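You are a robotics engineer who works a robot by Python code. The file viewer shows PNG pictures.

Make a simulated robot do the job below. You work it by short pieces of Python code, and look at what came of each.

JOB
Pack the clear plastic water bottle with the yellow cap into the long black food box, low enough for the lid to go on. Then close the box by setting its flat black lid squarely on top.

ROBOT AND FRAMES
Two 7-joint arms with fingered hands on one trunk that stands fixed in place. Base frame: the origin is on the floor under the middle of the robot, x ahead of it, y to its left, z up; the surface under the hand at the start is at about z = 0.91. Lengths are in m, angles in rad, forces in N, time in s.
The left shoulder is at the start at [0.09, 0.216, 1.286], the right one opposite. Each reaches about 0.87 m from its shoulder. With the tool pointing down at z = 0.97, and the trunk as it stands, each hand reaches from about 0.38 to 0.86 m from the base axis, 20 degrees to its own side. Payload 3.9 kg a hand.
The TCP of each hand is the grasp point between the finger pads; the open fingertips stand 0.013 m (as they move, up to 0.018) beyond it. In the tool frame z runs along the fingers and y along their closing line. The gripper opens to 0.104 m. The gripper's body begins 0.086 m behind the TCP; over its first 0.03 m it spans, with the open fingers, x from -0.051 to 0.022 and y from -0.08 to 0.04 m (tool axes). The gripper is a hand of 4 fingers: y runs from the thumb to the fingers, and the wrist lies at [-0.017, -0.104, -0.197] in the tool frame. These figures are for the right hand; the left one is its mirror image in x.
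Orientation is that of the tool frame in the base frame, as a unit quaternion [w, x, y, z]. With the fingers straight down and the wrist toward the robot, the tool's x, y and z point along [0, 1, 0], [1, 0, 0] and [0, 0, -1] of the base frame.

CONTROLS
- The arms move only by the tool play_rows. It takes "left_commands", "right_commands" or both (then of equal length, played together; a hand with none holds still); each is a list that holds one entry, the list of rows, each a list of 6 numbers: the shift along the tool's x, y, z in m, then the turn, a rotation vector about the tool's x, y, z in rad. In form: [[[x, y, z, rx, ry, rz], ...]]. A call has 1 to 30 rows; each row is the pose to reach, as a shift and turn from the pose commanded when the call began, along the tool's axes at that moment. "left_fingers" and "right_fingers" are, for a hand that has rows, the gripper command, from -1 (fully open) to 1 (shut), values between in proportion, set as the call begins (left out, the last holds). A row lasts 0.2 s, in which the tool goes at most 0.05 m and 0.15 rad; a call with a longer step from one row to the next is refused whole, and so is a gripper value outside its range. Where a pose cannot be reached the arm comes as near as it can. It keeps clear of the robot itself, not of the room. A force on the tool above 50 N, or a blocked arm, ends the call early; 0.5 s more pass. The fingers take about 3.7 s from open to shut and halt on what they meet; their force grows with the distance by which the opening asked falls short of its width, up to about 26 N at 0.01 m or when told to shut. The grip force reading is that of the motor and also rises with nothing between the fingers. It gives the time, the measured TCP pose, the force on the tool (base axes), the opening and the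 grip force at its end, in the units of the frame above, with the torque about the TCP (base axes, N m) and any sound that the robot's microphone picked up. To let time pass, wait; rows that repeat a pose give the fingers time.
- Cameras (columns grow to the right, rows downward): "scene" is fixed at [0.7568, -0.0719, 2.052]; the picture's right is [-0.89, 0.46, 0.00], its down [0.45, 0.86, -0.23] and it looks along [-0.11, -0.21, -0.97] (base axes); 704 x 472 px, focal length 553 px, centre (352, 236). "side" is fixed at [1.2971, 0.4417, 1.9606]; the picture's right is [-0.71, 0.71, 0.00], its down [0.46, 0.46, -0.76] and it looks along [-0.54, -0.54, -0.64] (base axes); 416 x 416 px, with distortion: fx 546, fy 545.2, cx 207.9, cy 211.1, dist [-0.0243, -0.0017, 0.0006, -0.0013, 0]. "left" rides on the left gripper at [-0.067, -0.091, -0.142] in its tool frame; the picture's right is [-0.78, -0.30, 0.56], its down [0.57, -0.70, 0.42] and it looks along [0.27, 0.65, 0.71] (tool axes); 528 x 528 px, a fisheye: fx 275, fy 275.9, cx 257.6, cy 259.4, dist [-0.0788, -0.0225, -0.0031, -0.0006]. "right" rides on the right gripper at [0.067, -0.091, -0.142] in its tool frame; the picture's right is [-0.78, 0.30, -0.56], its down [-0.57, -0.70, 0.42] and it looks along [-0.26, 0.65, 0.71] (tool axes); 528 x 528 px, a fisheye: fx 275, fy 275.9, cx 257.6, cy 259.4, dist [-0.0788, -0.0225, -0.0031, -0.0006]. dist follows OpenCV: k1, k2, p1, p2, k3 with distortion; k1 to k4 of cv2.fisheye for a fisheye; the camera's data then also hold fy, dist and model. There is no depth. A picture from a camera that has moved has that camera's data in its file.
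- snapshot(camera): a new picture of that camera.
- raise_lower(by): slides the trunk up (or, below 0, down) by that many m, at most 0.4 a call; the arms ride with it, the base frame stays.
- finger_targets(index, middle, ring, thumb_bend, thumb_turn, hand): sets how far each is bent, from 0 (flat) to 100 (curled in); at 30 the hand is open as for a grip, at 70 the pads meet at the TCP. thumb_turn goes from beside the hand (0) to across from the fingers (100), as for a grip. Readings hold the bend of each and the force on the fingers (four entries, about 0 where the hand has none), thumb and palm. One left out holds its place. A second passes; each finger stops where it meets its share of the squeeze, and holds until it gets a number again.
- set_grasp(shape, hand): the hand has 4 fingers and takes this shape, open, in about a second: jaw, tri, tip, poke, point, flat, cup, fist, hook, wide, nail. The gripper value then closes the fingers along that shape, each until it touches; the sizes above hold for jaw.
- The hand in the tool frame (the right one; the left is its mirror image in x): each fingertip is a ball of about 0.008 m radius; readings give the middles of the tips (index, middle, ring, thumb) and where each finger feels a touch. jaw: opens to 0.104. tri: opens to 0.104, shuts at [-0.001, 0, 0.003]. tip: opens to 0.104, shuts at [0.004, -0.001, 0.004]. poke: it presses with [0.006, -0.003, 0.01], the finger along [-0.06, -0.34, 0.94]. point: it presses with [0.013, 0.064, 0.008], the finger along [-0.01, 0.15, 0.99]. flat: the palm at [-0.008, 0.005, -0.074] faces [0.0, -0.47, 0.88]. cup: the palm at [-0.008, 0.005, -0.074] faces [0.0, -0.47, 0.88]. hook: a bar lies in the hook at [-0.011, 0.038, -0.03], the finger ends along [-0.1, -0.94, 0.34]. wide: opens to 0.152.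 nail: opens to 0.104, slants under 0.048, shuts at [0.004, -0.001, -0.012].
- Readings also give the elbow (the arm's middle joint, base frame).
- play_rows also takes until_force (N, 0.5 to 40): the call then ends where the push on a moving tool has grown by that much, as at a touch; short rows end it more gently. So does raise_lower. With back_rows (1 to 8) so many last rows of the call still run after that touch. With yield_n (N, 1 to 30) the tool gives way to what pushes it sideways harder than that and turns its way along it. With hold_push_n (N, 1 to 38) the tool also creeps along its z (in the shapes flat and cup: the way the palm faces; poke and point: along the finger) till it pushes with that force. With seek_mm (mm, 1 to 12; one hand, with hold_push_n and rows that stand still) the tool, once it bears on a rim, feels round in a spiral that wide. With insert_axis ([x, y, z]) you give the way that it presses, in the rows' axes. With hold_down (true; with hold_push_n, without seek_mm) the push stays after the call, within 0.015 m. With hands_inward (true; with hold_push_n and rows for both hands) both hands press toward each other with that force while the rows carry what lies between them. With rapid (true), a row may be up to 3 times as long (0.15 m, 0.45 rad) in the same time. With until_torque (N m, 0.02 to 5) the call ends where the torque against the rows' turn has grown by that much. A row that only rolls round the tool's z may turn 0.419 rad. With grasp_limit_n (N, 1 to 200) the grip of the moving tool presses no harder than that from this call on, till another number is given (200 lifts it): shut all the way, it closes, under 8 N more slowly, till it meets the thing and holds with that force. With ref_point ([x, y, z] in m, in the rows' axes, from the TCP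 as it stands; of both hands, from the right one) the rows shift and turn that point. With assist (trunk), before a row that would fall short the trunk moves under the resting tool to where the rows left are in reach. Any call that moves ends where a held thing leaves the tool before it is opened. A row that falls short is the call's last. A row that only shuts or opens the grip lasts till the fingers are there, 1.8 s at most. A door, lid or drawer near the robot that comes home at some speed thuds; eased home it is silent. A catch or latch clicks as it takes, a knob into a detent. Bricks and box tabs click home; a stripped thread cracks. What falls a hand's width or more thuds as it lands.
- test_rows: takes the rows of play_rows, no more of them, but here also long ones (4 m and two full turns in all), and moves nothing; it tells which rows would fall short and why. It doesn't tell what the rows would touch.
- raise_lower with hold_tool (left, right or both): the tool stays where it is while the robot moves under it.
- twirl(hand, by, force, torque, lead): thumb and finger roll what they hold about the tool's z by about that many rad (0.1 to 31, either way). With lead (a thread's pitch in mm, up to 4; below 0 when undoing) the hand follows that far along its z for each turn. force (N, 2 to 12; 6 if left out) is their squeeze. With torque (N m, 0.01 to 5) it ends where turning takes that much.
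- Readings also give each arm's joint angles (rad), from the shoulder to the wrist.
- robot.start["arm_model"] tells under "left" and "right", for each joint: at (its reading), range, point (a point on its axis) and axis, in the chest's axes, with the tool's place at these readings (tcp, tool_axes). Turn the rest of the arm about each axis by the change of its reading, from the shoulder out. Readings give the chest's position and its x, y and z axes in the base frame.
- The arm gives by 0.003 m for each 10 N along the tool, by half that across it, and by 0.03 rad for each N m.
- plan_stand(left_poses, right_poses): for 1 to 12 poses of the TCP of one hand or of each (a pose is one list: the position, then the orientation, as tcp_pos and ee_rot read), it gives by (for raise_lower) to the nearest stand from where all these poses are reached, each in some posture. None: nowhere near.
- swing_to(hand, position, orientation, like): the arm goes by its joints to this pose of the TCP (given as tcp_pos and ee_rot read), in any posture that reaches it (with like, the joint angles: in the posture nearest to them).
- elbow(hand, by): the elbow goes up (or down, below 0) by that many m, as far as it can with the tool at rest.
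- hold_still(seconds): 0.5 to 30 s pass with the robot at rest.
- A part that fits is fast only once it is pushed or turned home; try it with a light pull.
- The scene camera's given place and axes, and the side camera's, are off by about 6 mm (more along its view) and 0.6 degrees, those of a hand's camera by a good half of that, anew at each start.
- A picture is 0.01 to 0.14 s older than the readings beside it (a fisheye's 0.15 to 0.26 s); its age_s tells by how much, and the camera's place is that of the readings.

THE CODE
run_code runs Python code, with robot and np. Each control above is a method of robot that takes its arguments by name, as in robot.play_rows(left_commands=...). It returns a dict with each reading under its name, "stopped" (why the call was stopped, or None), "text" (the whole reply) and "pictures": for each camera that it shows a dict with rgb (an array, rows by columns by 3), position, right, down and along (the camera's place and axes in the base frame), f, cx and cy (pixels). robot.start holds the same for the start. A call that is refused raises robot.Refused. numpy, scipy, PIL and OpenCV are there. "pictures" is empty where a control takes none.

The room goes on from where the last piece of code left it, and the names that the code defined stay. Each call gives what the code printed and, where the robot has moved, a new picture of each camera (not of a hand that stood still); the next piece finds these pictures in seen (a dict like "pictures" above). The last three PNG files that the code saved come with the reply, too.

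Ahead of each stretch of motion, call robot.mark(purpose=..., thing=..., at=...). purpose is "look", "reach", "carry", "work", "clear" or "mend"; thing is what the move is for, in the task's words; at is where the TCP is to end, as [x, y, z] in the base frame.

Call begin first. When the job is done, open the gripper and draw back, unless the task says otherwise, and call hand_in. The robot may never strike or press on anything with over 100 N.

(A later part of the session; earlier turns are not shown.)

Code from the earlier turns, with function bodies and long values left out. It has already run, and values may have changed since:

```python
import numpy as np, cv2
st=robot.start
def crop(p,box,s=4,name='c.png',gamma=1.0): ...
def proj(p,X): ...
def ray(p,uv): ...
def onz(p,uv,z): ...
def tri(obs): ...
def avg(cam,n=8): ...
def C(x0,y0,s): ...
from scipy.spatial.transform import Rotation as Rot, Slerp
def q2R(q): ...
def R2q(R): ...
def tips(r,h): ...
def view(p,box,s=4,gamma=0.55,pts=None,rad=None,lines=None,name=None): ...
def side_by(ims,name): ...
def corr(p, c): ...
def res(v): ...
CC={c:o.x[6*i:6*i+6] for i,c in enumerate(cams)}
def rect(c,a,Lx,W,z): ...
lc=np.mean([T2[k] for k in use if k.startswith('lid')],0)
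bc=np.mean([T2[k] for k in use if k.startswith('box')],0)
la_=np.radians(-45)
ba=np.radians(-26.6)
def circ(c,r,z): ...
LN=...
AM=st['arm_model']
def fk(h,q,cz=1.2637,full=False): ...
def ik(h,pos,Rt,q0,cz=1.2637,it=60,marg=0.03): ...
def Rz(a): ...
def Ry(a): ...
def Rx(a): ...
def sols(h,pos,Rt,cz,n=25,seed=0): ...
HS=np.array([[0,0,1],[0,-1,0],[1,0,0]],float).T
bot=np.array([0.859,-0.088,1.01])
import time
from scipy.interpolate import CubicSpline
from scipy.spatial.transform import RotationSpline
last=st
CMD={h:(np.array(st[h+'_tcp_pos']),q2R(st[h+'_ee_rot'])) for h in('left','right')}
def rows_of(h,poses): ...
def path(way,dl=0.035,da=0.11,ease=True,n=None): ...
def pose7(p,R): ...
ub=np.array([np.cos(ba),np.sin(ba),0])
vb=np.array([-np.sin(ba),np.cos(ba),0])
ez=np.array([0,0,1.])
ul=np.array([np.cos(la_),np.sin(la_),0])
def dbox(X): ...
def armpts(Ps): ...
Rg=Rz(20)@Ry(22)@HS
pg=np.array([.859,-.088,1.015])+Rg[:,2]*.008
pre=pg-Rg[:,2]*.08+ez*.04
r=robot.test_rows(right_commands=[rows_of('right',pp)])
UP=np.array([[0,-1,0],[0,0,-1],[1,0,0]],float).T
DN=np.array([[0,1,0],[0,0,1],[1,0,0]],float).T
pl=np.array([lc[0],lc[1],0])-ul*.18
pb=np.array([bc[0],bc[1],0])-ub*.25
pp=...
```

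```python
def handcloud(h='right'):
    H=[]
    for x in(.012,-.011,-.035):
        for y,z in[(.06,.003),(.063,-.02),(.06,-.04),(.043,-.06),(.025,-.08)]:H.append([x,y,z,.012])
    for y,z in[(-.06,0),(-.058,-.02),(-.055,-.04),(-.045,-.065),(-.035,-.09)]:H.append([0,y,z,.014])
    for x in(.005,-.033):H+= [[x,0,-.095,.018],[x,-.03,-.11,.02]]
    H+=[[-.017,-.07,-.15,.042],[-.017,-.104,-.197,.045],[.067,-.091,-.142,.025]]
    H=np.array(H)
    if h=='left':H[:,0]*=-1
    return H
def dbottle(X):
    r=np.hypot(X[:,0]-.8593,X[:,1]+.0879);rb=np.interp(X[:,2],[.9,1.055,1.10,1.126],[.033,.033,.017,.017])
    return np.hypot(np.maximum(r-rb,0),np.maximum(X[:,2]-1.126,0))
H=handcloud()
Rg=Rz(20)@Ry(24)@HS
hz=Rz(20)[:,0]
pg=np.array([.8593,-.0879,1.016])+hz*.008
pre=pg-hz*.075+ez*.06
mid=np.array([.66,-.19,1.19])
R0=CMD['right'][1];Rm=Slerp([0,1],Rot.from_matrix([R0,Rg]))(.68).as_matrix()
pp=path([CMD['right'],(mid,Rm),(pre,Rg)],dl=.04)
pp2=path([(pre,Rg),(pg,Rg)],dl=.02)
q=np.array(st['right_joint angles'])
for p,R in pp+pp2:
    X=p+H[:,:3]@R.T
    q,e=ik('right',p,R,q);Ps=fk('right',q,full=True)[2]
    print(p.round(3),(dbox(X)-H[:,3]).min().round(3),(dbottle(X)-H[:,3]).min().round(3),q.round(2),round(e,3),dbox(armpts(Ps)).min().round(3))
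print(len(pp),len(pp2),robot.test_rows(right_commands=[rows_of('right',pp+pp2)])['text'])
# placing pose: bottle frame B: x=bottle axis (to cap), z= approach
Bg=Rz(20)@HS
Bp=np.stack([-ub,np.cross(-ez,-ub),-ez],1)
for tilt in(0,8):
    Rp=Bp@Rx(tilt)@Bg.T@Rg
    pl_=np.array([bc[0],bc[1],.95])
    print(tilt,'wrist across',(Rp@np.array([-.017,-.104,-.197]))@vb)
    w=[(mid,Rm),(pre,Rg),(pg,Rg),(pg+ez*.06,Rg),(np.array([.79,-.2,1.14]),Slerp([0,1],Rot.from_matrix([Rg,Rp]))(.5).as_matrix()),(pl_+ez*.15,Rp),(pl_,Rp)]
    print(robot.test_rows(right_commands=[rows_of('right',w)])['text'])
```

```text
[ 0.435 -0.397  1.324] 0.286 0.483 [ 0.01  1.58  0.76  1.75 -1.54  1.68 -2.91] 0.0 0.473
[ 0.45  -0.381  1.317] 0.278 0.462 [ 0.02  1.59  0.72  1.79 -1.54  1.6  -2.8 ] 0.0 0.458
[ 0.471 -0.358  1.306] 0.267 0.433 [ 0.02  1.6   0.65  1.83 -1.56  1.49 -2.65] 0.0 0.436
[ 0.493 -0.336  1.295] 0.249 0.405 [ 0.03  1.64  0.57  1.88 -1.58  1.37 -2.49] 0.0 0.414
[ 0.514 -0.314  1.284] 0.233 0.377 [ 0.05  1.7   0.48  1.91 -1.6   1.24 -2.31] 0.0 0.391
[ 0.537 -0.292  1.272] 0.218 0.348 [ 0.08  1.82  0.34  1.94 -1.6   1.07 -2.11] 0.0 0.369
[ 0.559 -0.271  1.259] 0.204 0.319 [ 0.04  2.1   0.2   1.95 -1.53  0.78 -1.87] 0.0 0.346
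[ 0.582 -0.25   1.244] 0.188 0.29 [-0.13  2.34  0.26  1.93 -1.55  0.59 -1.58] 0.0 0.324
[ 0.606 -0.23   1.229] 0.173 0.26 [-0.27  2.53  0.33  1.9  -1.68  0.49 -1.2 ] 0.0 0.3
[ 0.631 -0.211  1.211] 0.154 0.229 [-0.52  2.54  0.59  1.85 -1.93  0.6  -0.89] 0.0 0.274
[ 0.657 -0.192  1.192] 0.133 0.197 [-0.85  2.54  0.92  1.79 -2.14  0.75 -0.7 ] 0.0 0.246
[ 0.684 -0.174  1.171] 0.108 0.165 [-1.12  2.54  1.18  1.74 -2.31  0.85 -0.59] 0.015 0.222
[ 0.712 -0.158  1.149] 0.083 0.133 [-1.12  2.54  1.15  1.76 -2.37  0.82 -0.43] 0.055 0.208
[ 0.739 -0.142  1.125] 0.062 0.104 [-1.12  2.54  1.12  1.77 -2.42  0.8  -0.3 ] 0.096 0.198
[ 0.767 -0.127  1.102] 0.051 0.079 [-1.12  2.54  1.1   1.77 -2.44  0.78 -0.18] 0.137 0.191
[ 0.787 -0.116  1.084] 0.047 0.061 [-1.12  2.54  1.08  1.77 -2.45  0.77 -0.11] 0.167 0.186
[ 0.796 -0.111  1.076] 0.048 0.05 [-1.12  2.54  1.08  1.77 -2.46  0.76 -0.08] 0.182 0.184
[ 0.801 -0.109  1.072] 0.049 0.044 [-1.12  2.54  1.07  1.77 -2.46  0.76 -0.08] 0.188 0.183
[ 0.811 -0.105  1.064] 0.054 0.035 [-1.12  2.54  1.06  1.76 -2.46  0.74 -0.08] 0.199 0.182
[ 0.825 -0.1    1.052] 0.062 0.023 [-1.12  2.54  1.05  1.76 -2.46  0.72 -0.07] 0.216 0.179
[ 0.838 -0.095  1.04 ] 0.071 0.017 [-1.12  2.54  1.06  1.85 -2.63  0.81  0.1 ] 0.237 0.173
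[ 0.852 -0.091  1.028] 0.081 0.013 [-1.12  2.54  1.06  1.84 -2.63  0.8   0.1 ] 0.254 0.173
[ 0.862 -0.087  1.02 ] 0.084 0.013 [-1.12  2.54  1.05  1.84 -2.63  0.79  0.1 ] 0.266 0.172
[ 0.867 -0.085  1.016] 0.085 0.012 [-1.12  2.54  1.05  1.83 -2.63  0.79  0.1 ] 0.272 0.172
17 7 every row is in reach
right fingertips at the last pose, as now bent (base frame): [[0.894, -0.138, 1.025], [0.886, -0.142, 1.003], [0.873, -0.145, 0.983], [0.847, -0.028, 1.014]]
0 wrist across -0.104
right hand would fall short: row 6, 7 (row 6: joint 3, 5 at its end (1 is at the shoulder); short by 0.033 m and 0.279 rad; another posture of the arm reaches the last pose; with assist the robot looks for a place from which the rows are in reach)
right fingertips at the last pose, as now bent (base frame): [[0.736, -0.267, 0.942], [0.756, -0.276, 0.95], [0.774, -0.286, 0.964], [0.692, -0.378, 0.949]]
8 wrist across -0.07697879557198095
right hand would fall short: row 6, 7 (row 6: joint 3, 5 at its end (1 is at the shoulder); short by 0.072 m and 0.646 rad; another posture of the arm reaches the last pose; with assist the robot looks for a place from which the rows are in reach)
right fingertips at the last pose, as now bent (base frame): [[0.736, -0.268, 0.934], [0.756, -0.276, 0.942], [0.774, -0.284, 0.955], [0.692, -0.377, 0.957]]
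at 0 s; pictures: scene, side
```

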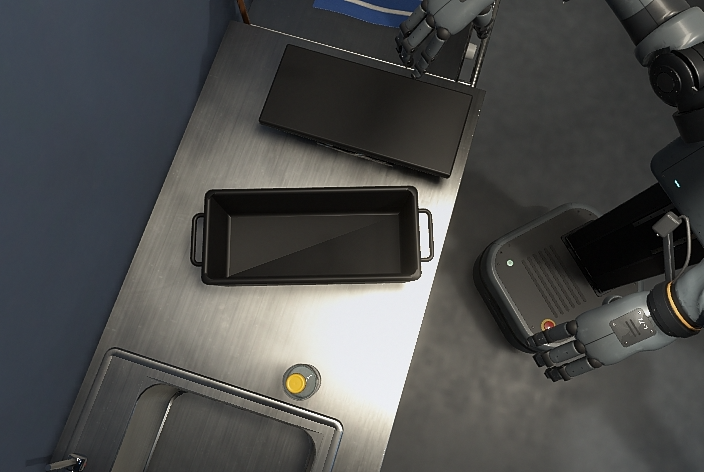

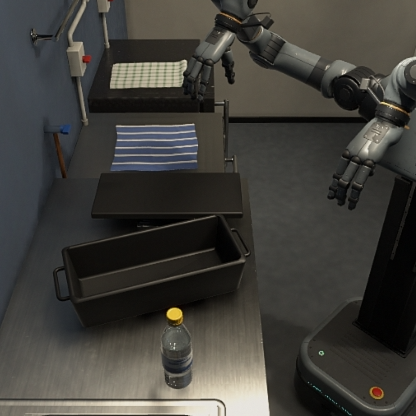

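```python
def show(h,p,R,cz=1.2637,n=40):
    ss=sols(h,p,R,cz,n);ss.sort(key=lambda q:(q[5]>0,q[2]));prev=None
    for q in ss:
        if prev is not None and np.abs(q-prev).max()<.12: continue
        prev=q;Ps=fk(h,q,cz,True)[2];print('   ',q.round(2),Ps[3].round(2),Ps[5].round(2),dbox(armpts(Ps)).min().round(3))
print('pre');show('right',pre,Rg)
print('grasp');show('right',pg,Rg)
for tilt in(8,):
    Rp=Bp@Rx(tilt)@Bg.T@Rg
    for du in(0,.03):
        print('place',du);show('right',pl_+ub*du,Rp)
    print('above');show('right',pl_+ez*.14,Rp)
```

```text
pre
    [ 1.42  0.71 -1.77  1.4   0.24 -1.17 -2.95] [ 0.36 -0.32  1.26] [ 0.59 -0.08  1.14] 0.117
    [ 1.03  0.6  -1.21  1.33 -0.07 -1.2   2.97] [ 0.34 -0.32  1.16] [ 0.59 -0.08  1.14] 0.113
    [ 0.89  0.48 -0.96  1.29 -0.24 -1.17  2.8 ] [ 0.32 -0.3   1.12] [ 0.59 -0.08  1.14] 0.106
    [ 0.66 -0.25  0.04  1.15 -1.02 -0.8   2.2 ] [ 0.26 -0.13  1.05] [ 0.59 -0.08  1.14] 0.116
    [ 0.68 -0.35  0.18  1.14 -1.13 -0.74  2.15] [ 0.25 -0.11  1.06] [ 0.59 -0.08  1.14] 0.117
    [ 1.83  0.53 -2.13  1.21 -2.43  0.97  0.2 ] [ 0.37 -0.24  1.36] [ 0.59 -0.08  1.14] 0.117
    [ 1.47  0.69 -1.53  1.28 -2.78  1.14 -0.13] [ 0.37 -0.31  1.28] [ 0.59 -0.08  1.14] 0.117
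    [ 0.77  0.34 -0.4   1.4   2.81  1.13 -0.88] [ 0.3  -0.28  1.09] [ 0.59 -0.08  1.14] 0.11
    [ 0.7   0.21 -0.25  1.41  2.7   1.08 -1.01] [ 0.29 -0.25  1.07] [ 0.59 -0.08  1.14] 0.108
    [ 0.62 -0.13  0.1   1.45  2.47  0.9  -1.31] [ 0.26 -0.17  1.04] [ 0.59 -0.08  1.14] 0.112
    [ 0.64 -0.34  0.33  1.47  2.36  0.76 -1.5 ] [ 0.25 -0.12  1.05] [ 0.59 -0.08  1.14] 0.117
grasp
    [ 1.34  0.29 -1.87  0.68  0.32 -0.86 -2.96] [ 0.37 -0.21  1.2 ] [ 0.66 -0.05  1.08] 0.088
    [ 1.07  0.12 -0.92  0.49 -0.42 -0.8   2.97] [ 0.34 -0.18  1.14] [ 0.66 -0.05  1.08] 0.073
    [ 1.03 -0.12  0.05  0.36 -1.31 -0.64  2.84] [ 0.33 -0.14  1.13] [ 0.66 -0.05  1.08] 0.085
    [ 1.05 -0.17  0.34  0.36 -1.59 -0.59  2.84] [ 0.33 -0.14  1.13] [ 0.66 -0.05  1.08] 0.09
    [ 1.63 -0.32  2.52  0.86  1.75 -0.29 -2.32] [ 0.34 -0.07  1.23] [ 0.66 -0.05  1.08] 0.121
    [ 1.53  0.18 -2.01  0.43 -2.38  0.74 -0.09] [ 0.37 -0.17  1.24] [ 0.66 -0.05  1.08] 0.117
    [ 1.41  0.25 -1.54  0.51 -2.79  0.81 -0.2 ] [ 0.37 -0.19  1.23] [ 0.66 -0.05  1.08] 0.109
    [ 1.1   0.2  -0.59  0.69  2.77  0.86 -0.57] [ 0.35 -0.21  1.16] [ 0.66 -0.05  1.08] 0.083
    [ 1.03  0.14 -0.38  0.72  2.61  0.83 -0.67] [ 0.35 -0.2   1.14] [ 0.66 -0.05  1.08] 0.079
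    [ 0.98  0.03 -0.1   0.77  2.41  0.78 -0.8 ] [ 0.33 -0.18  1.12] [ 0.66 -0.05  1.08] 0.078
    [ 0.95 -0.08  0.16  0.8   2.22  0.7  -0.92] [ 0.32 -0.16  1.11] [ 0.66 -0.05  1.08] 0.082
    [ 1.   -0.29  0.66  0.85  1.9   0.53 -1.09] [ 0.31 -0.12  1.12] [ 0.66 -0.05  1.08] 0.096
    [ 1.56 -0.34  1.99  0.67  0.28  0.27 -0.49] [ 0.34 -0.08  1.22] [ 0.66 -0.05  1.08] 0.125
    [ 1.63 -0.18  2.53  0.45 -0.56  0.41 -0.13] [ 0.36 -0.11  1.24] [ 0.66 -0.05  1.08] 0.126
place 0
    [ 1.73  0.91 -2.3   1.17  2.8  -0.4  -1.44] [ 0.34 -0.35  1.35] [ 0.63 -0.36  1.15] 0.074
    [ 1.21  1.11 -1.45  1.33  1.72 -0.61 -0.87] [ 0.3  -0.42  1.26] [ 0.63 -0.36  1.15] 0.074
    [ 0.91  1.01 -0.94  1.32  1.41 -0.84 -0.88] [ 0.28 -0.42  1.2 ] [ 0.63 -0.36  1.15] 0.074
    [ 0.82  0.94 -0.76  1.31  1.3  -0.92 -0.9 ] [ 0.28 -0.42  1.17] [ 0.63 -0.36  1.15] 0.074
    [ 0.73  0.81 -0.53  1.29  1.14 -1.05 -0.96] [ 0.28 -0.4   1.14] [ 0.63 -0.36  1.15] 0.074
    [ 0.67  0.57 -0.2   1.25  0.87 -1.23 -1.09] [ 0.28 -0.35  1.1 ] [ 0.63 -0.36  1.15] 0.074
    [ 0.98 -0.05  0.84  1.09 -0.07 -1.44 -1.67] [ 0.33 -0.19  1.12] [ 0.63 -0.36  1.15] 0.074
    [ 1.09 -0.1   1.05  1.06 -0.23 -1.42 -1.77] [ 0.34 -0.17  1.14] [ 0.63 -0.36  1.15] 0.074
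    [ 1.53  1.03 -2.24  1.08 -0.13  0.45  1.3 ] [ 0.32 -0.39  1.31] [ 0.63 -0.36  1.15] 0.074
    [ 1.44  1.06 -2.06  1.03 -0.36  0.49  1.43] [ 0.31 -0.4   1.29] [ 0.63 -0.36  1.15] 0.074
    [ 1.16  1.06 -1.47  0.94 -0.96  0.66  1.68] [ 0.3  -0.42  1.24] [ 0.63 -0.36  1.15] 0.074
    [ 1.07  1.04 -1.28  0.92 -1.13  0.73  1.72] [ 0.3  -0.42  1.23] [ 0.63 -0.36  1.15] 0.074
    [ 0.74  0.72 -0.26  0.9  -1.98  1.1   1.73] [ 0.28 -0.38  1.13] [ 0.63 -0.36  1.15] 0.074
    [ 1.09 -0.11  1.43  1.18  2.79  1.43  1.02] [ 0.34 -0.17  1.13] [ 0.63 -0.36  1.15] 0.074
    [ 1.29 -0.15  1.76  1.23  2.56  1.36  0.86] [ 0.35 -0.15  1.17] [ 0.63 -0.36  1.15] 0.074
    [ 1.63 -0.03  2.34  1.28  2.17  1.15  0.62] [ 0.37 -0.15  1.26] [ 0.63 -0.36  1.15] 0.074
    [1.73 0.07 2.53 1.29 2.03 1.04 0.55] [ 0.38 -0.16  1.29] [ 0.63 -0.36  1.15] 0.074
place 0.03
    [ 1.63  0.85 -2.19  0.94  2.78 -0.52 -1.48] [ 0.35 -0.34  1.32] [ 0.65 -0.38  1.15] 0.074
    [ 1.55  0.92 -2.    1.01  2.49 -0.52 -1.32] [ 0.34 -0.36  1.31] [ 0.65 -0.38  1.15] 0.074
    [ 1.23  1.   -1.42  1.1   1.84 -0.67 -1.05] [ 0.32 -0.4   1.25] [ 0.65 -0.38  1.15] 0.074
    [ 1.02  0.94 -1.02  1.11  1.54 -0.83 -1.02] [ 0.31 -0.4   1.21] [ 0.65 -0.38  1.15] 0.074
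    [ 0.94  0.88 -0.84  1.1   1.41 -0.9  -1.03] [ 0.3  -0.4   1.19] [ 0.65 -0.38  1.15] 0.074
    [ 0.84  0.76 -0.56  1.08  1.2  -1.03 -1.08] [ 0.3  -0.38  1.15] [ 0.65 -0.38  1.15] 0.074
    [ 0.79  0.59 -0.26  1.04  0.95 -1.17 -1.17] [ 0.3  -0.34  1.12] [ 0.65 -0.38  1.15] 0.074
    [ 1.08  0.06  0.9   0.85 -0.09 -1.35 -1.69] [ 0.35 -0.21  1.15] [ 0.65 -0.38  1.15] 0.074
    [ 1.23  0.02  1.26  0.79 -0.38 -1.3  -1.81] [ 0.36 -0.19  1.18] [ 0.65 -0.38  1.15] 0.074
    [ 1.49  0.93 -2.28  0.87  0.    0.55  1.23] [ 0.34 -0.37  1.29] [ 0.65 -0.38  1.15] 0.074
    [ 1.38  0.96 -2.02  0.81 -0.31  0.6   1.37] [ 0.33 -0.38  1.27] [ 0.65 -0.38  1.15] 0.074
    [ 1.15  0.94 -1.43  0.71 -0.91  0.75  1.56] [ 0.32 -0.39  1.23] [ 0.65 -0.38  1.15] 0.074
    [ 1.11  0.92 -1.3   0.69 -1.02  0.78  1.58] [ 0.32 -0.39  1.22] [ 0.65 -0.38  1.15] 0.074
    [ 0.85  0.62 -0.12  0.67 -2.1   1.11  1.58] [ 0.31 -0.35  1.14] [ 0.65 -0.38  1.15] 0.074
    [1.12 0.02 1.43 0.96 2.78 1.35 1.06] [ 0.35 -0.21  1.14] [ 0.65 -0.38  1.15] 0.074
    [ 1.28 -0.01  1.74  1.01  2.54  1.3   0.93] [ 0.36 -0.19  1.18] [ 0.65 -0.38  1.15] 0.074
    [1.58 0.09 2.34 1.07 2.09 1.1  0.7 ] [ 0.38 -0.18  1.25] [ 0.65 -0.38  1.15] 0.074
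    [1.65 0.16 2.52 1.08 1.94 1.01 0.65] [ 0.38 -0.2   1.28] [ 0.65 -0.38  1.15] 0.074
above
    [ 2.06  0.98 -2.44  1.26  2.81 -0.57 -1.34] [ 0.31 -0.35  1.43] [ 0.63 -0.36  1.29] 0.214
    [ 1.14  1.17 -0.98  1.42  1.57 -1.01 -0.81] [ 0.28 -0.44  1.27] [ 0.63 -0.36  1.29] 0.214
    [ 0.92  0.97 -0.54  1.4   1.29 -1.24 -0.85] [ 0.29 -0.42  1.2 ] [ 0.63 -0.36  1.29] 0.214
    [ 0.83  0.62 -0.1   1.35  0.88 -1.51 -1.01] [ 0.31 -0.35  1.14] [ 0.63 -0.36  1.29] 0.168
    [ 0.85  0.45  0.09  1.32  0.67 -1.61 -1.12] [ 0.32 -0.31  1.13] [ 0.63 -0.36  1.29] 0.15
    [ 1.35 -0.08  1.14  1.13 -0.41 -1.63 -1.74] [ 0.36 -0.16  1.21] [ 0.63 -0.36  1.29] 0.213
    [ 1.44 -0.09  1.31  1.1  -0.55 -1.59 -1.8 ] [ 0.37 -0.15  1.23] [ 0.63 -0.36  1.29] 0.214
    [ 1.9   1.12 -2.43  1.16 -0.2   0.62  1.48] [ 0.3  -0.39  1.39] [ 0.63 -0.36  1.29] 0.214
    [ 1.43  1.21 -1.55  1.05 -0.97  0.85  1.82] [ 0.29 -0.43  1.32] [ 0.63 -0.36  1.29] 0.214
    [ 0.94  0.93 -0.44  1.   -1.8   1.25  1.89] [ 0.3  -0.41  1.21] [ 0.63 -0.36  1.29] 0.214
    [ 1.2  -0.04  1.23  1.28  2.79  1.7   1.18] [ 0.36 -0.18  1.17] [ 0.63 -0.36  1.29] 0.167
    [ 1.34 -0.1   1.45  1.32  2.6   1.65  1.06] [ 0.36 -0.16  1.2 ] [ 0.63 -0.36  1.29] 0.191
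    [1.98 0.09 2.44 1.41 1.83 1.18 0.7 ] [ 0.36 -0.15  1.37] [ 0.63 -0.36  1.29] 0.214
at 0 s; pictures: none, as the robot has not moved
```

```python
Rp=Bp@Rx(7)@Bg.T@Rg
rv=Rot.from_matrix(Rp@Rg.T).as_rotvec();ang=np.linalg.norm(rv);nax=-rv/ang;angL=2*np.pi-ang
print(nax,np.degrees(angL))
Rlong=lambda s:Rot.from_rotvec(nax*angL*s).as_matrix()@Rg
pl_=np.array([bc[0],bc[1],.95])+vb*.004
way=[(pg,Rg),(pg+ez*.035,Rg),(pg+np.array([-.02,-.015,.11]),Rlong(.1)),(np.array([.80,-.17,1.17]),Rlong(.35)),(np.array([.755,-.26,1.17]),Rlong(.65)),(pl_+ez*.17,Rlong(.93)),(pl_+ez*.13,Rp)]
pp3=path(way,dl=.03,da=.14);print(len(pp3))
q=np.array([1.5,0.2,-1.9,0.45,-2.5,0.76,-0.1])
bt=(np.array([[.8593,-.0879,z] for z in np.linspace(.93,1.11,10)])-pg)@Rg
for p,R in pp3:
    X=p+H[:,:3]@R.T
    q,e=ik('right',p,R,q);Ps=fk('right',q,full=True)[2]
    print(p.round(3),(dbox(X)-H[:,3]).min().round(3),(dbox(p+bt@R.T)-.035).min().round(3),(R@Rg.T@ez).round(2),q.round(2),round(e,3),dbox(armpts(Ps)).min().round(3))
w=pp[2::3]+[pp[-1],pp2[-1]]+pp3[1::2]+[(pl_+ez*.06,Rp),(pl_,Rp)]
print(len(w),robot.test_rows(right_commands=[rows_of('right',w)])['text'])
```

```text
[ 0.7232 -0.0862 -0.6853] 207.71688222920085
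30
[ 0.867 -0.085  1.026] 0.09 0.144 [0. 0. 1.] [ 1.53  0.22 -1.89  0.49 -2.48  0.77 -0.12] 0.0 0.123
[ 0.867 -0.085  1.047] 0.094 0.144 [0. 0. 1.] [ 1.57  0.28 -1.89  0.58 -2.46  0.8  -0.12] 0.0 0.138
[ 0.863 -0.088  1.076] 0.094 0.142 [-0.01 -0.05  1.  ] [ 1.63  0.34 -1.88  0.67 -2.41  0.87 -0.1 ] 0.0 0.158
[ 0.856 -0.093  1.102] 0.095 0.141 [-0.03 -0.14  0.99] [ 1.67  0.38 -1.84  0.74 -2.36  0.96 -0.03] 0.0 0.176
[ 0.848 -0.099  1.122] 0.097 0.142 [-0.06 -0.23  0.97] [ 1.7   0.41 -1.81  0.78 -2.32  1.04  0.03] 0.0 0.193
[ 0.841 -0.106  1.139] 0.099 0.143 [-0.09 -0.32  0.94] [ 1.72  0.43 -1.77  0.8  -2.27  1.11  0.1 ] 0.0 0.208
[ 0.834 -0.114  1.152] 0.101 0.144 [-0.14 -0.4   0.9 ] [ 1.74  0.46 -1.74  0.81 -2.23  1.17  0.17] 0.0 0.221
[ 0.826 -0.124  1.162] 0.101 0.143 [-0.19 -0.47  0.86] [ 1.74  0.48 -1.71  0.81 -2.19  1.22  0.25] 0.0 0.231
[ 0.819 -0.135  1.168] 0.098 0.14 [-0.25 -0.54  0.81] [ 1.74  0.5  -1.67  0.82 -2.15  1.27  0.32] 0.0 0.238
[ 0.812 -0.147  1.17 ] 0.094 0.136 [-0.31 -0.59  0.75] [ 1.74  0.52 -1.64  0.82 -2.12  1.31  0.4 ] 0.0 0.242
[ 0.805 -0.16   1.17 ] 0.089 0.129 [-0.37 -0.63  0.68] [ 1.73  0.54 -1.61  0.82 -2.08  1.34  0.48] 0.0 0.245
[ 0.799 -0.172  1.17 ] 0.085 0.122 [-0.44 -0.65  0.62] [ 1.72  0.57 -1.58  0.81 -2.04  1.36  0.56] 0.0 0.248
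[ 0.793 -0.184  1.17 ] 0.08 0.117 [-0.51 -0.67  0.54] [ 1.71  0.59 -1.55  0.81 -2.    1.38  0.64] 0.0 0.251
[ 0.787 -0.196  1.17 ] 0.076 0.113 [-0.58 -0.66  0.47] [ 1.7   0.61 -1.52  0.8  -1.97  1.4   0.71] 0.0 0.254
[ 0.782 -0.207  1.17 ] 0.074 0.109 [-0.65 -0.65  0.4 ] [ 1.69  0.64 -1.48  0.79 -1.93  1.41  0.78] 0.0 0.259
[ 0.776 -0.218  1.17 ] 0.072 0.107 [-0.71 -0.62  0.33] [ 1.67  0.67 -1.45  0.78 -1.89  1.42  0.86] 0.0 0.263
[ 0.771 -0.229  1.17 ] 0.072 0.105 [-0.77 -0.58  0.26] [ 1.66  0.7  -1.42  0.78 -1.85  1.42  0.93] 0.0 0.268
[ 0.765 -0.24   1.17 ] 0.072 0.105 [-0.82 -0.53  0.2 ] [ 1.64  0.73 -1.38  0.78 -1.8   1.42  1.01] 0.0 0.272
[ 0.76  -0.251  1.17 ] 0.073 0.105 [-0.87 -0.47  0.14] [ 1.62  0.77 -1.35  0.79 -1.76  1.42  1.08] 0.0 0.277
[ 0.754 -0.262  1.17 ] 0.074 0.105 [-0.92 -0.39  0.08] [ 1.6   0.81 -1.31  0.8  -1.72  1.42  1.16] 0.0 0.282
[ 0.748 -0.273  1.169] 0.075 0.106 [-0.95 -0.31  0.04] [ 1.57  0.86 -1.28  0.81 -1.68  1.41  1.24] 0.0 0.286
[ 0.742 -0.284  1.168] 0.076 0.107 [-0.97 -0.22 -0.  ] [ 1.54  0.9  -1.24  0.83 -1.63  1.39  1.32] 0.0 0.289
[ 0.736 -0.294  1.165] 0.076 0.102 [-0.99 -0.13 -0.03] [ 1.51  0.95 -1.21  0.85 -1.59  1.37  1.4 ] 0.0 0.289
[ 0.731 -0.304  1.159] 0.075 0.095 [-1.   -0.03 -0.05] [ 1.47  0.99 -1.17  0.88 -1.54  1.33  1.48] 0.0 0.286
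[ 0.726 -0.311  1.151] 0.071 0.086 [-1.    0.07 -0.06] [ 1.42  1.03 -1.14  0.9  -1.5   1.29  1.56] 0.0 0.279
[ 0.723 -0.317  1.139] 0.064 0.075 [-0.98  0.16 -0.06] [ 1.36  1.07 -1.11  0.93 -1.45  1.24  1.64] 0.0 0.268
[ 0.721 -0.32   1.124] 0.054 0.061 [-0.96  0.26 -0.05] [ 1.29  1.1  -1.08  0.96 -1.41  1.17  1.72] 0.0 0.252
[ 0.721 -0.321  1.104] 0.04 0.043 [-0.93  0.35 -0.03] [ 1.22  1.11 -1.05  0.99 -1.37  1.09  1.8 ] 0.0 0.23
[ 0.721 -0.321  1.088] 0.028 0.029 [-0.91  0.42 -0.01] [ 1.17  1.12 -1.03  1.   -1.34  1.02  1.86] 0.0 0.212
[ 0.721 -0.321  1.08 ] 0.022 0.022 [-0.89  0.45  0.  ] [ 1.14  1.12 -1.03  1.01 -1.32  0.99  1.88] 0.0 0.203
24 right hand would fall short: row 15, 16, 17, 18, 19, 20, 21, 22, 23, 24 (row 15: joint 7 at its end (1 is at the shoulder); short by 0.011 m and 2.775 rad; another posture of the arm reaches the last pose; with assist the robot looks for a place from which the rows are in reach)
right fingertips at the last pose, as now bent (base frame): [[0.738, -0.265, 0.935], [0.758, -0.272, 0.943], [0.776, -0.281, 0.956], [0.694, -0.374, 0.956]]
at 0 s; pictures: scene, side
```

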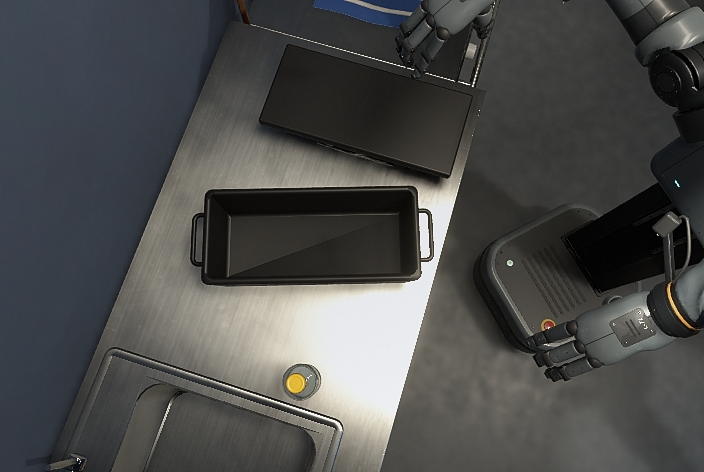

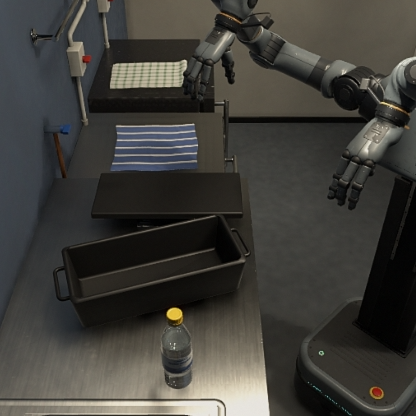

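```python
def rows_of(h,poses):
    p0,R0=CMD[h];out=[];prev=np.zeros(3)
    for p,R in poses:
        v=Rot.from_matrix(R0.T@R).as_rotvec();a=np.linalg.norm(v)
        if a>1e-6:
            v2=v/a*(a-2*np.pi)
            if np.linalg.norm(v2-prev)<np.linalg.norm(v-prev):v=v2
        prev=v;out.append([float(x) for x in np.concatenate([R0.T@(p-p0),v])])
    return out
print(np.linalg.norm(np.array(rows_of('right',w))[:,3:],axis=1))
print(len(w),robot.test_rows(right_commands=[rows_of('right',w)])['text'])
```

```text
[0.2246 0.55   0.8755 1.201  1.5158 1.6254 1.6254 1.6221 1.8119 2.0716 2.3333 2.5963 2.8601 3.1242 3.3883 3.6521 3.9152 4.1772 4.4372 4.6942 4.9463 5.0781
 5.0781 5.0781]
24 every row is in reach
right fingertips at the last pose, as now bent (base frame): [[0.738, -0.265, 0.935], [0.758, -0.272, 0.943], [0.776, -0.281, 0.956], [0.694, -0.374, 0.956]]
at 0 s; pictures: scene, side
```

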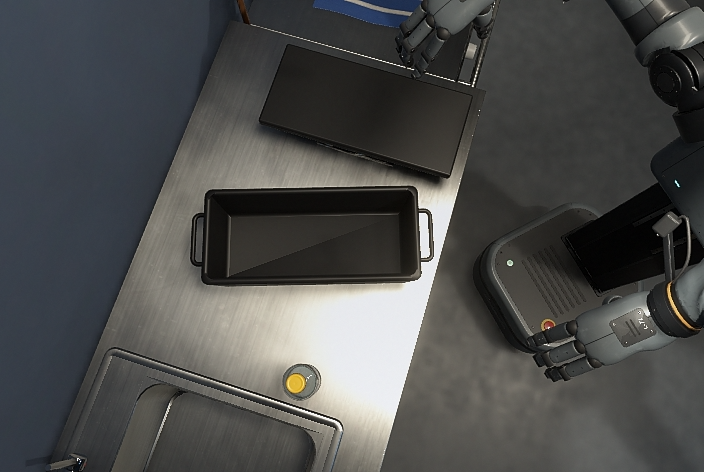

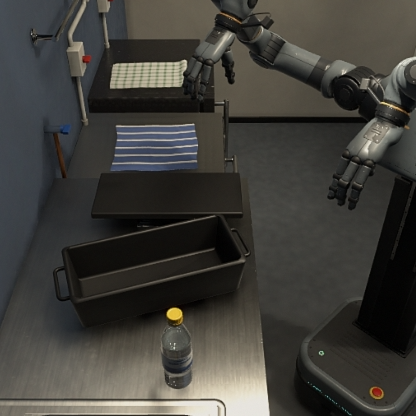

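```python
LOG=[]
def rep(r,h):
    global last
    last=r;LOG.append({k:v for k,v in r.items() if k!='pictures'})
    print('stopped:',r['stopped'])
    for ln in r['text'].split('\n'):
        o='left' if h=='right' else 'right'
        if h=='both' or not ln.startswith(o+'_'): print(ln)
def sync(h,r=None):
    r=r or last;CMD[h]=(np.array(r[h+'_tcp_pos']),q2R(r[h+'_ee_rot']))
def go(h,poses,fing=None,**kw):
    a={h+'_commands':[rows_of(h,poses)]}
    if fing is not None:a[h+'_fingers']=fing
    r=robot.play_rows(**a,**kw);rep(r,h)
    p,R=np.array(r[h+'_tcp_pos']),q2R(r[h+'_ee_rot'])
    print('err',p-poses[-1][0],Rot.from_matrix(R@poses[-1][1].T).as_rotvec())
    if r['stopped']: sync(h,r)
    else: CMD[h]=poses[-1]
    return r
robot.mark(purpose='reach',thing='clear plastic water bottle with the yellow cap',at=[float(x) for x in pg])
r=go('right',pp,-1)
```

```text
stopped: None
time_s: 4.3
right_tcp_pos: [0.7956, -0.1097, 1.075]
right_ee_rot: [-0.096, 0.826, 0.147, 0.536]
right_ft_force: [0.6, 0.0, -0.3]
right_ft_torque: [0.02, -0.1, -0.03]
right_width: 0.1041
right_grip_force: 0.1
right_shape: jaw
right_bend: [30.0, 30.0, 30.0, 30.0, 98.0]
right_finger forces: [0.1, 0.0, 0.0, 0.0, 0.0, 0.0]
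right_fingertips: [[0.0116, 0.0593, 0.0034], [-0.0103, 0.0598, 0.0036], [-0.0349, 0.0603, 0.0005], [-0.0003, -0.0603, 0.0007]]
right_joint angles: [1.4, 0.707, -1.414, 1.3, -2.84, 1.162, -0.195]
right_elbow: [0.3642, -0.314, 1.2589]
right joints allow a turn about the tool's z of: [4.887, -0.698]
trunk travel left (down, up): [-0.716, 0.224]
chest position: [0.0002, -0.0001, 1.2574]
chest axes: [[1.0, -0.0002, 0.0004], [0.0002, 1.0, 0.0], [-0.0004, 0.0, 1.0]]
err [-0.0007  0.0011 -0.001 ] [0.0008 0.0008 0.0038]
at 4 s; pictures: scene, right, side
```

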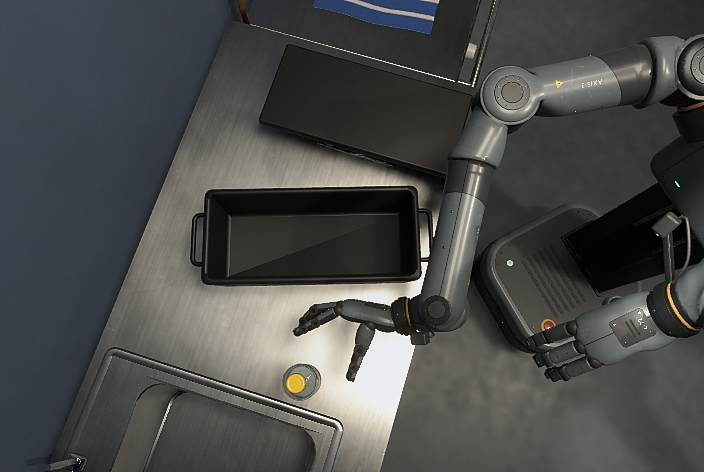

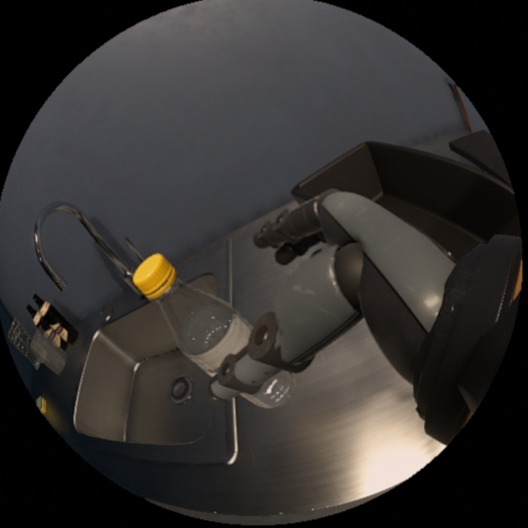

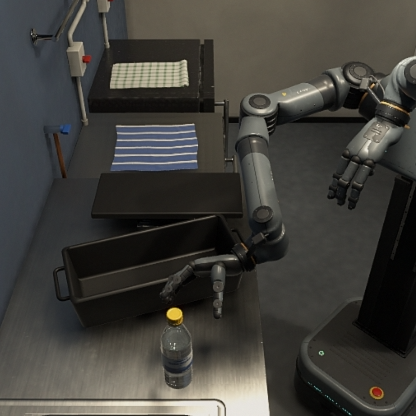

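```python
def cur(c,n=4): return corr(avg(c,n),CC[c])
A1={c:avg(c,4) for c in('scene','side','right')};r1_=last
P1={c:corr(A1[c],CC[c]) for c in A1}
tp=tips(last,'right')
view(P1['right'],(100,120,420,440),3,lines=LN,pts=tp,rad=.008,name='a.png')
side_by([view(P1['scene'],(270,280,430,410),6,pts=tp,rad=.008),view(P1['side'],(150,240,260,370),6,pts=tp,rad=.008)],'b.png')
print(robot.test_rows(right_commands=[rows_of('right',pp2)])['text'])
```

```text
every row is in reach
right fingertips at the last pose, as now bent (base frame): [[0.894, -0.138, 1.025], [0.886, -0.142, 1.003], [0.874, -0.146, 0.983], [0.847, -0.028, 1.014]]
at 4 s; pictures: scene, side, a.png, b.png
```

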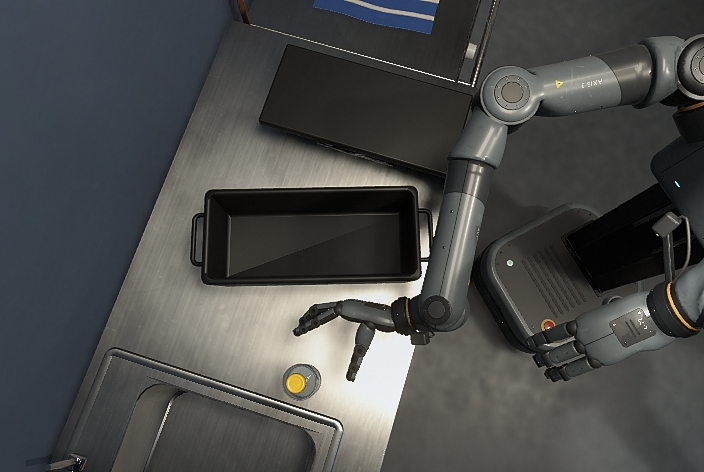

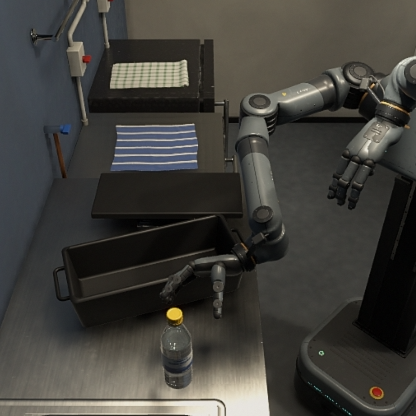

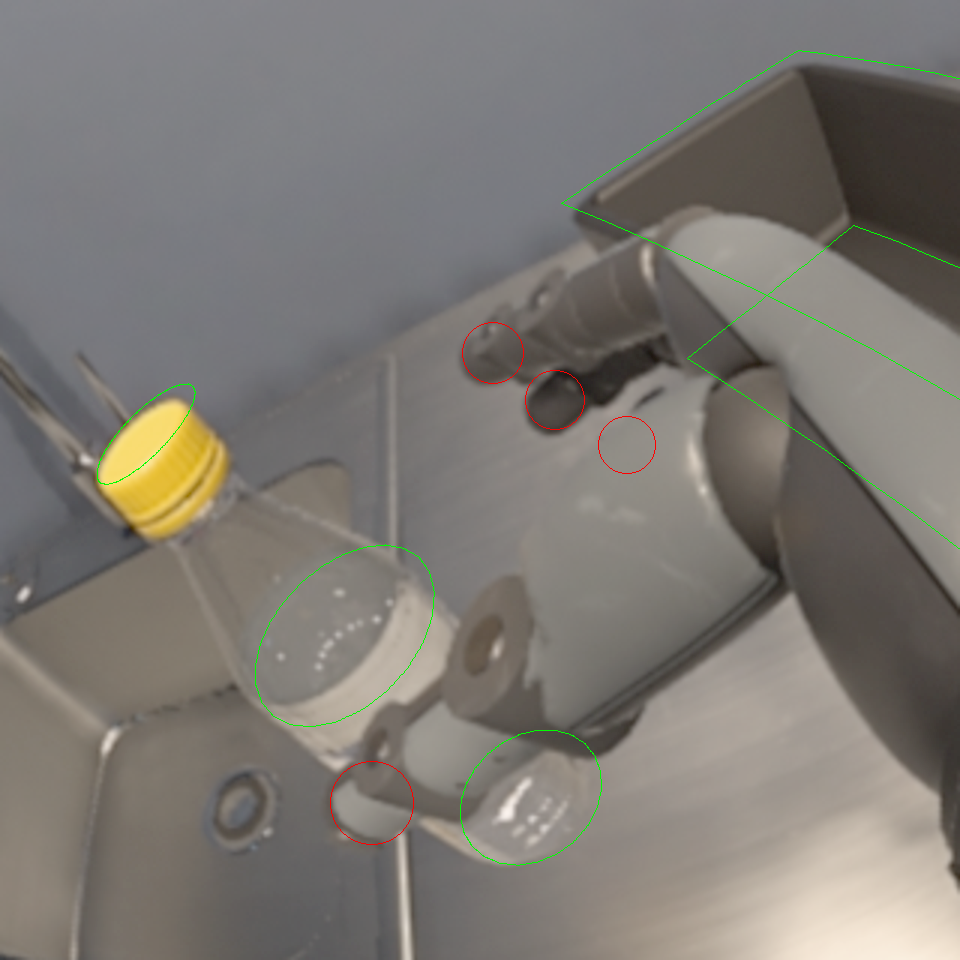

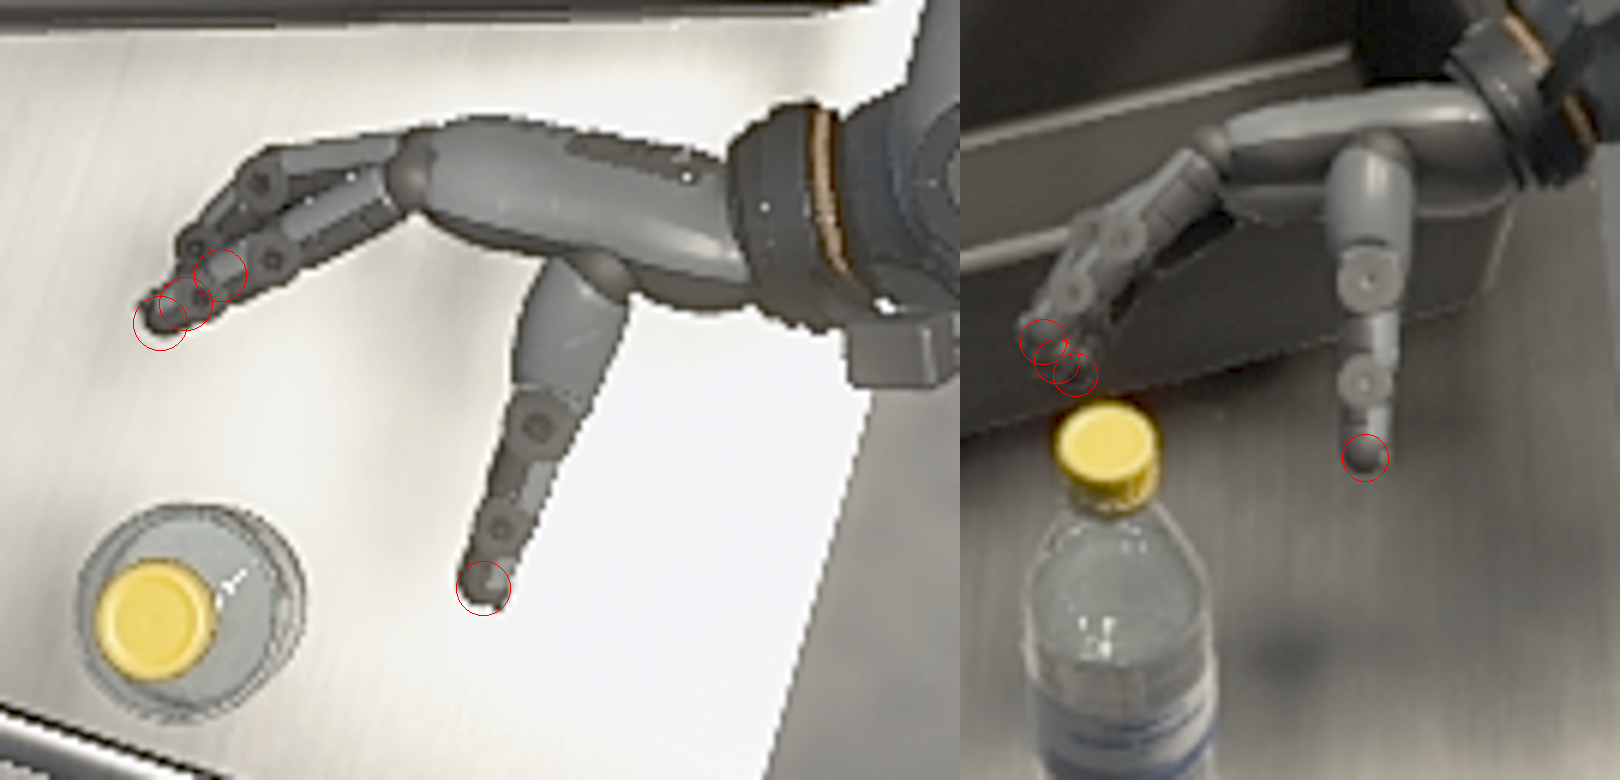

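```python
r=go('right',pp2,-1)
if not r['stopped']:
    r=go('right',[CMD['right']],1,grasp_limit_n=20)
```

```text
stopped: None
time_s: 6.3
right_tcp_pos: [0.8673, -0.0843, 1.0143]
right_ee_rot: [-0.094, 0.826, 0.144, 0.536]
right_ft_force: [0.2, -0.1, -0.4]
right_ft_torque: [0.0, -0.01, 0.01]
right_width: 0.1041
right_grip_force: 0.0
right_shape: jaw
right_bend: [30.0, 30.0, 30.0, 30.0, 98.0]
right_finger forces: [0.0, 0.0, 0.0, 0.1, 0.0, 0.0]
right_fingertips: [[0.0116, 0.0593, 0.0034], [-0.0103, 0.0598, 0.0036], [-0.0349, 0.0603, 0.0005], [-0.0003, -0.0603, 0.0007]]
right_joint angles: [1.482, 0.239, -1.752, 0.499, -2.601, 0.792, -0.143]
right_elbow: [0.3772, -0.1821, 1.2311]
right joints allow a turn about the tool's z of: [0.698, -0.698]
trunk travel left (down, up): [-0.711, 0.229]
chest position: [0.0015, -0.0003, 1.257]
chest axes: [[1.0, 0.0, -0.0001], [0.0, 1.0, 0.0], [0.0001, 0.0, 1.0]]
err [ 0.0005  0.0009 -0.0017] [ 0.0007  0.0008 -0.0033]
stopped: None
time_s: 9.0
right_tcp_pos: [0.8675, -0.0846, 1.014]
right_ee_rot: [-0.093, 0.827, 0.145, 0.535]
right_ft_force: [0.2, -1.0, -0.5]
right_mean force: [0.33, -0.26, 0.01]
right_ft_torque: [-0.03, -0.04, 0.02]
right_width: 0.0513
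right_grip_force: 19.8
right_shape: jaw
right_bend: [52.0, 50.0, 50.0, 49.0, 100.0]
right_finger forces: [9.6, 6.9, 2.3, 0.1, 19.0, 0.0]
right_fingertips: [[0.0105, 0.0309, 0.0045], [-0.0113, 0.0332, 0.0037], [-0.0325, 0.0338, 0.0009], [0.0, -0.0369, 0.0033]]
right_touch: [[0.0086, 0.0272, 0.0006], [-0.0108, 0.0281, 0.0049], [-0.032, 0.0286, 0.0003], [-0.0004, -0.0323, 0.0037]]
right_joint angles: [1.482, 0.239, -1.752, 0.499, -2.602, 0.792, -0.145]
right_elbow: [0.3772, -0.1821, 1.2311]
right joints allow a turn about the tool's z of: [0.698, -0.698]
trunk travel left (down, up): [-0.711, 0.229]
chest position: [0.0016, -0.0003, 1.257]
chest axes: [[1.0, 0.0, -0.0003], [0.0, 1.0, 0.0], [0.0003, 0.0, 1.0]]
err [ 0.0007  0.0006 -0.002 ] [-0.0025  0.0031 -0.0028]
at 9 s; pictures: scene, right, side
```

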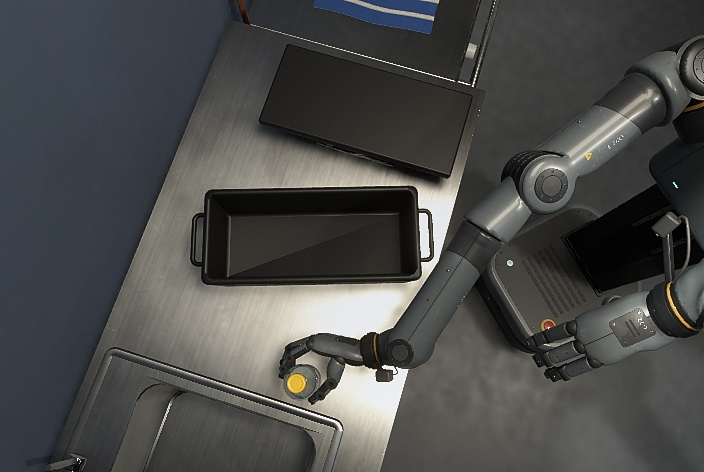

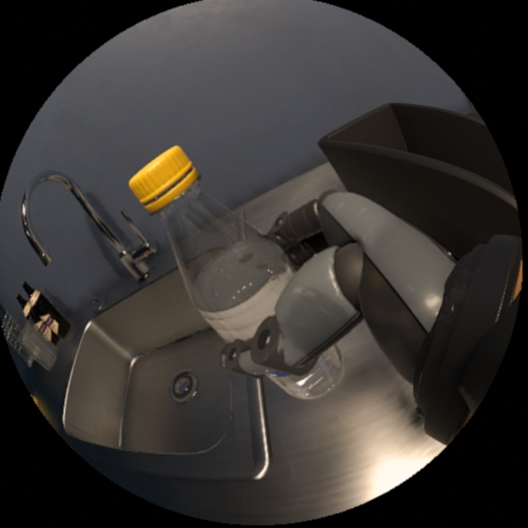

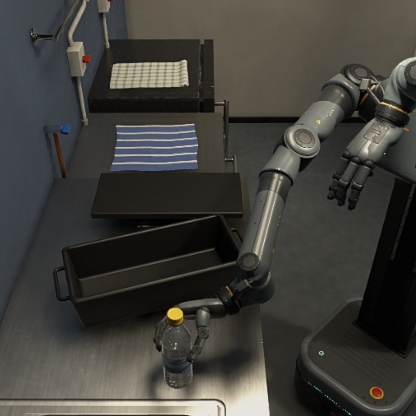

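```python
A2={c:avg(c,4) for c in('scene','side','right')};r2_=last
way=[(pg,Rg),(pg+ez*.035,Rg),(pg+np.array([-.02,-.015,.11]),Rlong(.1)),(np.array([.80,-.17,1.165]),Rlong(.35)),(np.array([.755,-.26,1.165]),Rlong(.65)),(pl_+ez*.178,Rlong(.93)),(pl_+ez*.145,Rp)]
pp3=path(way,dl=.03,da=.14,n=30)
rw=np.array(rows_of('right',pp3));print(np.linalg.norm(np.diff(rw[:,3:],axis=0),axis=1).max())
t=robot.test_rows(right_commands=[rw.tolist()])['text'];print(t)
if t.startswith('every row'):
    robot.mark(purpose='carry',thing='water bottle into the long black food box',at=[float(x) for x in pl_])
    r=go('right',pp3)
```

```text
0.13673162688255325
every row is in reach
right fingertips at the last pose, as now bent (base frame): [[0.727, -0.29, 1.083], [0.746, -0.296, 1.091], [0.763, -0.302, 1.103], [0.705, -0.354, 1.096]]
stopped: None
time_s: 15.9
right_tcp_pos: [0.721, -0.32, 1.0938]
right_ee_rot: [0.187, 0.212, 0.953, -0.106]
right_ft_force: [0.3, 0.1, -4.4]
right_ft_torque: [0.05, 0.07, -0.02]
right_width: 0.0484
right_grip_force: 20.0
right_shape: jaw
right_bend: [54.0, 51.0, 51.0, 50.0, 100.0]
right_finger forces: [8.3, 6.8, 2.8, 0.0, 18.6, 0.0]
right_fingertips: [[0.008, 0.029, 0.0042], [-0.0113, 0.0332, 0.0037], [-0.0318, 0.0315, 0.0006], [-0.0001, -0.0361, 0.0025]]
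right_touch: [[0.0093, 0.0244, 0.0016], [-0.0128, 0.0277, 0.0021], [-0.0321, 0.0263, 0.0012], [-0.0003, -0.0308, 0.0026]]
right_joint angles: [1.105, 1.091, -0.862, 0.997, -1.442, 1.08, 1.902]
right_elbow: [0.2912, -0.4281, 1.2487]
right joints allow a turn about the tool's z of: [0.698, -0.873]
trunk travel left (down, up): [-0.711, 0.229]
chest position: [0.0006, 0.0005, 1.2582]
chest axes: [[1.0, 0.0, -0.0009], [0.0, 1.0, 0.0004], [0.0009, -0.0004, 1.0]]
err [ 0.0001  0.0007 -0.0012] [0.0001 0.0024 0.0001]
at 16 s; pictures: scene, right, side
```

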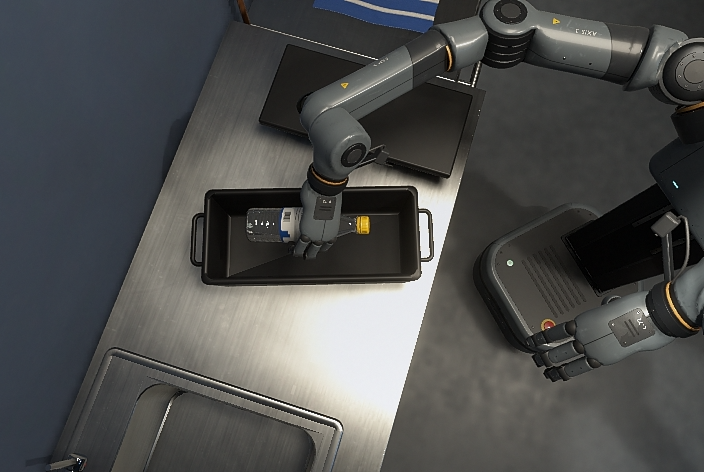

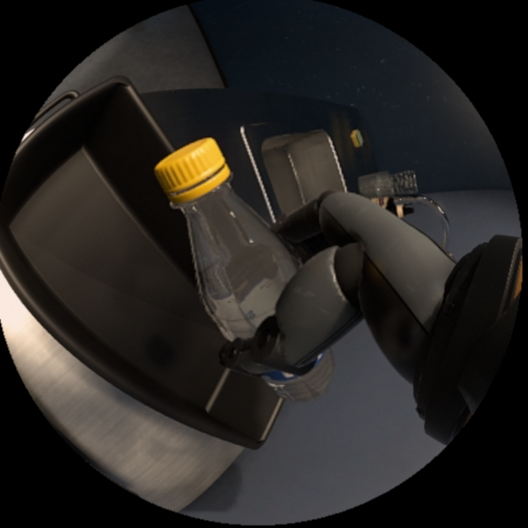

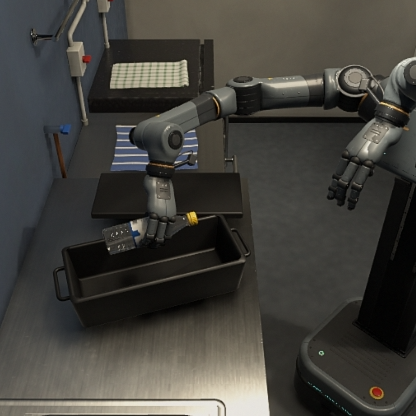

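```python
A3={c:avg(c,4) for c in('scene','side','right','left')};r3_=last
P3={c:corr(A3[c],CC[c]) for c in A3}
tp=tips(last,'right')
view(P3['right'],(0,60,400,460),3,lines=LN[2:4],pts=tp,rad=.008,name='a.png')
side_by([view(P3['scene'],(235,180,385,290),6,pts=tp,rad=.008),view(P3['side'],(90,180,215,290),6,pts=tp,rad=.008)],'b.png')
view(P3['left'],(330,60,528,280),5,name='c.png')
```

```text
at 16 s; pictures: a.png, b.png, c.png
```

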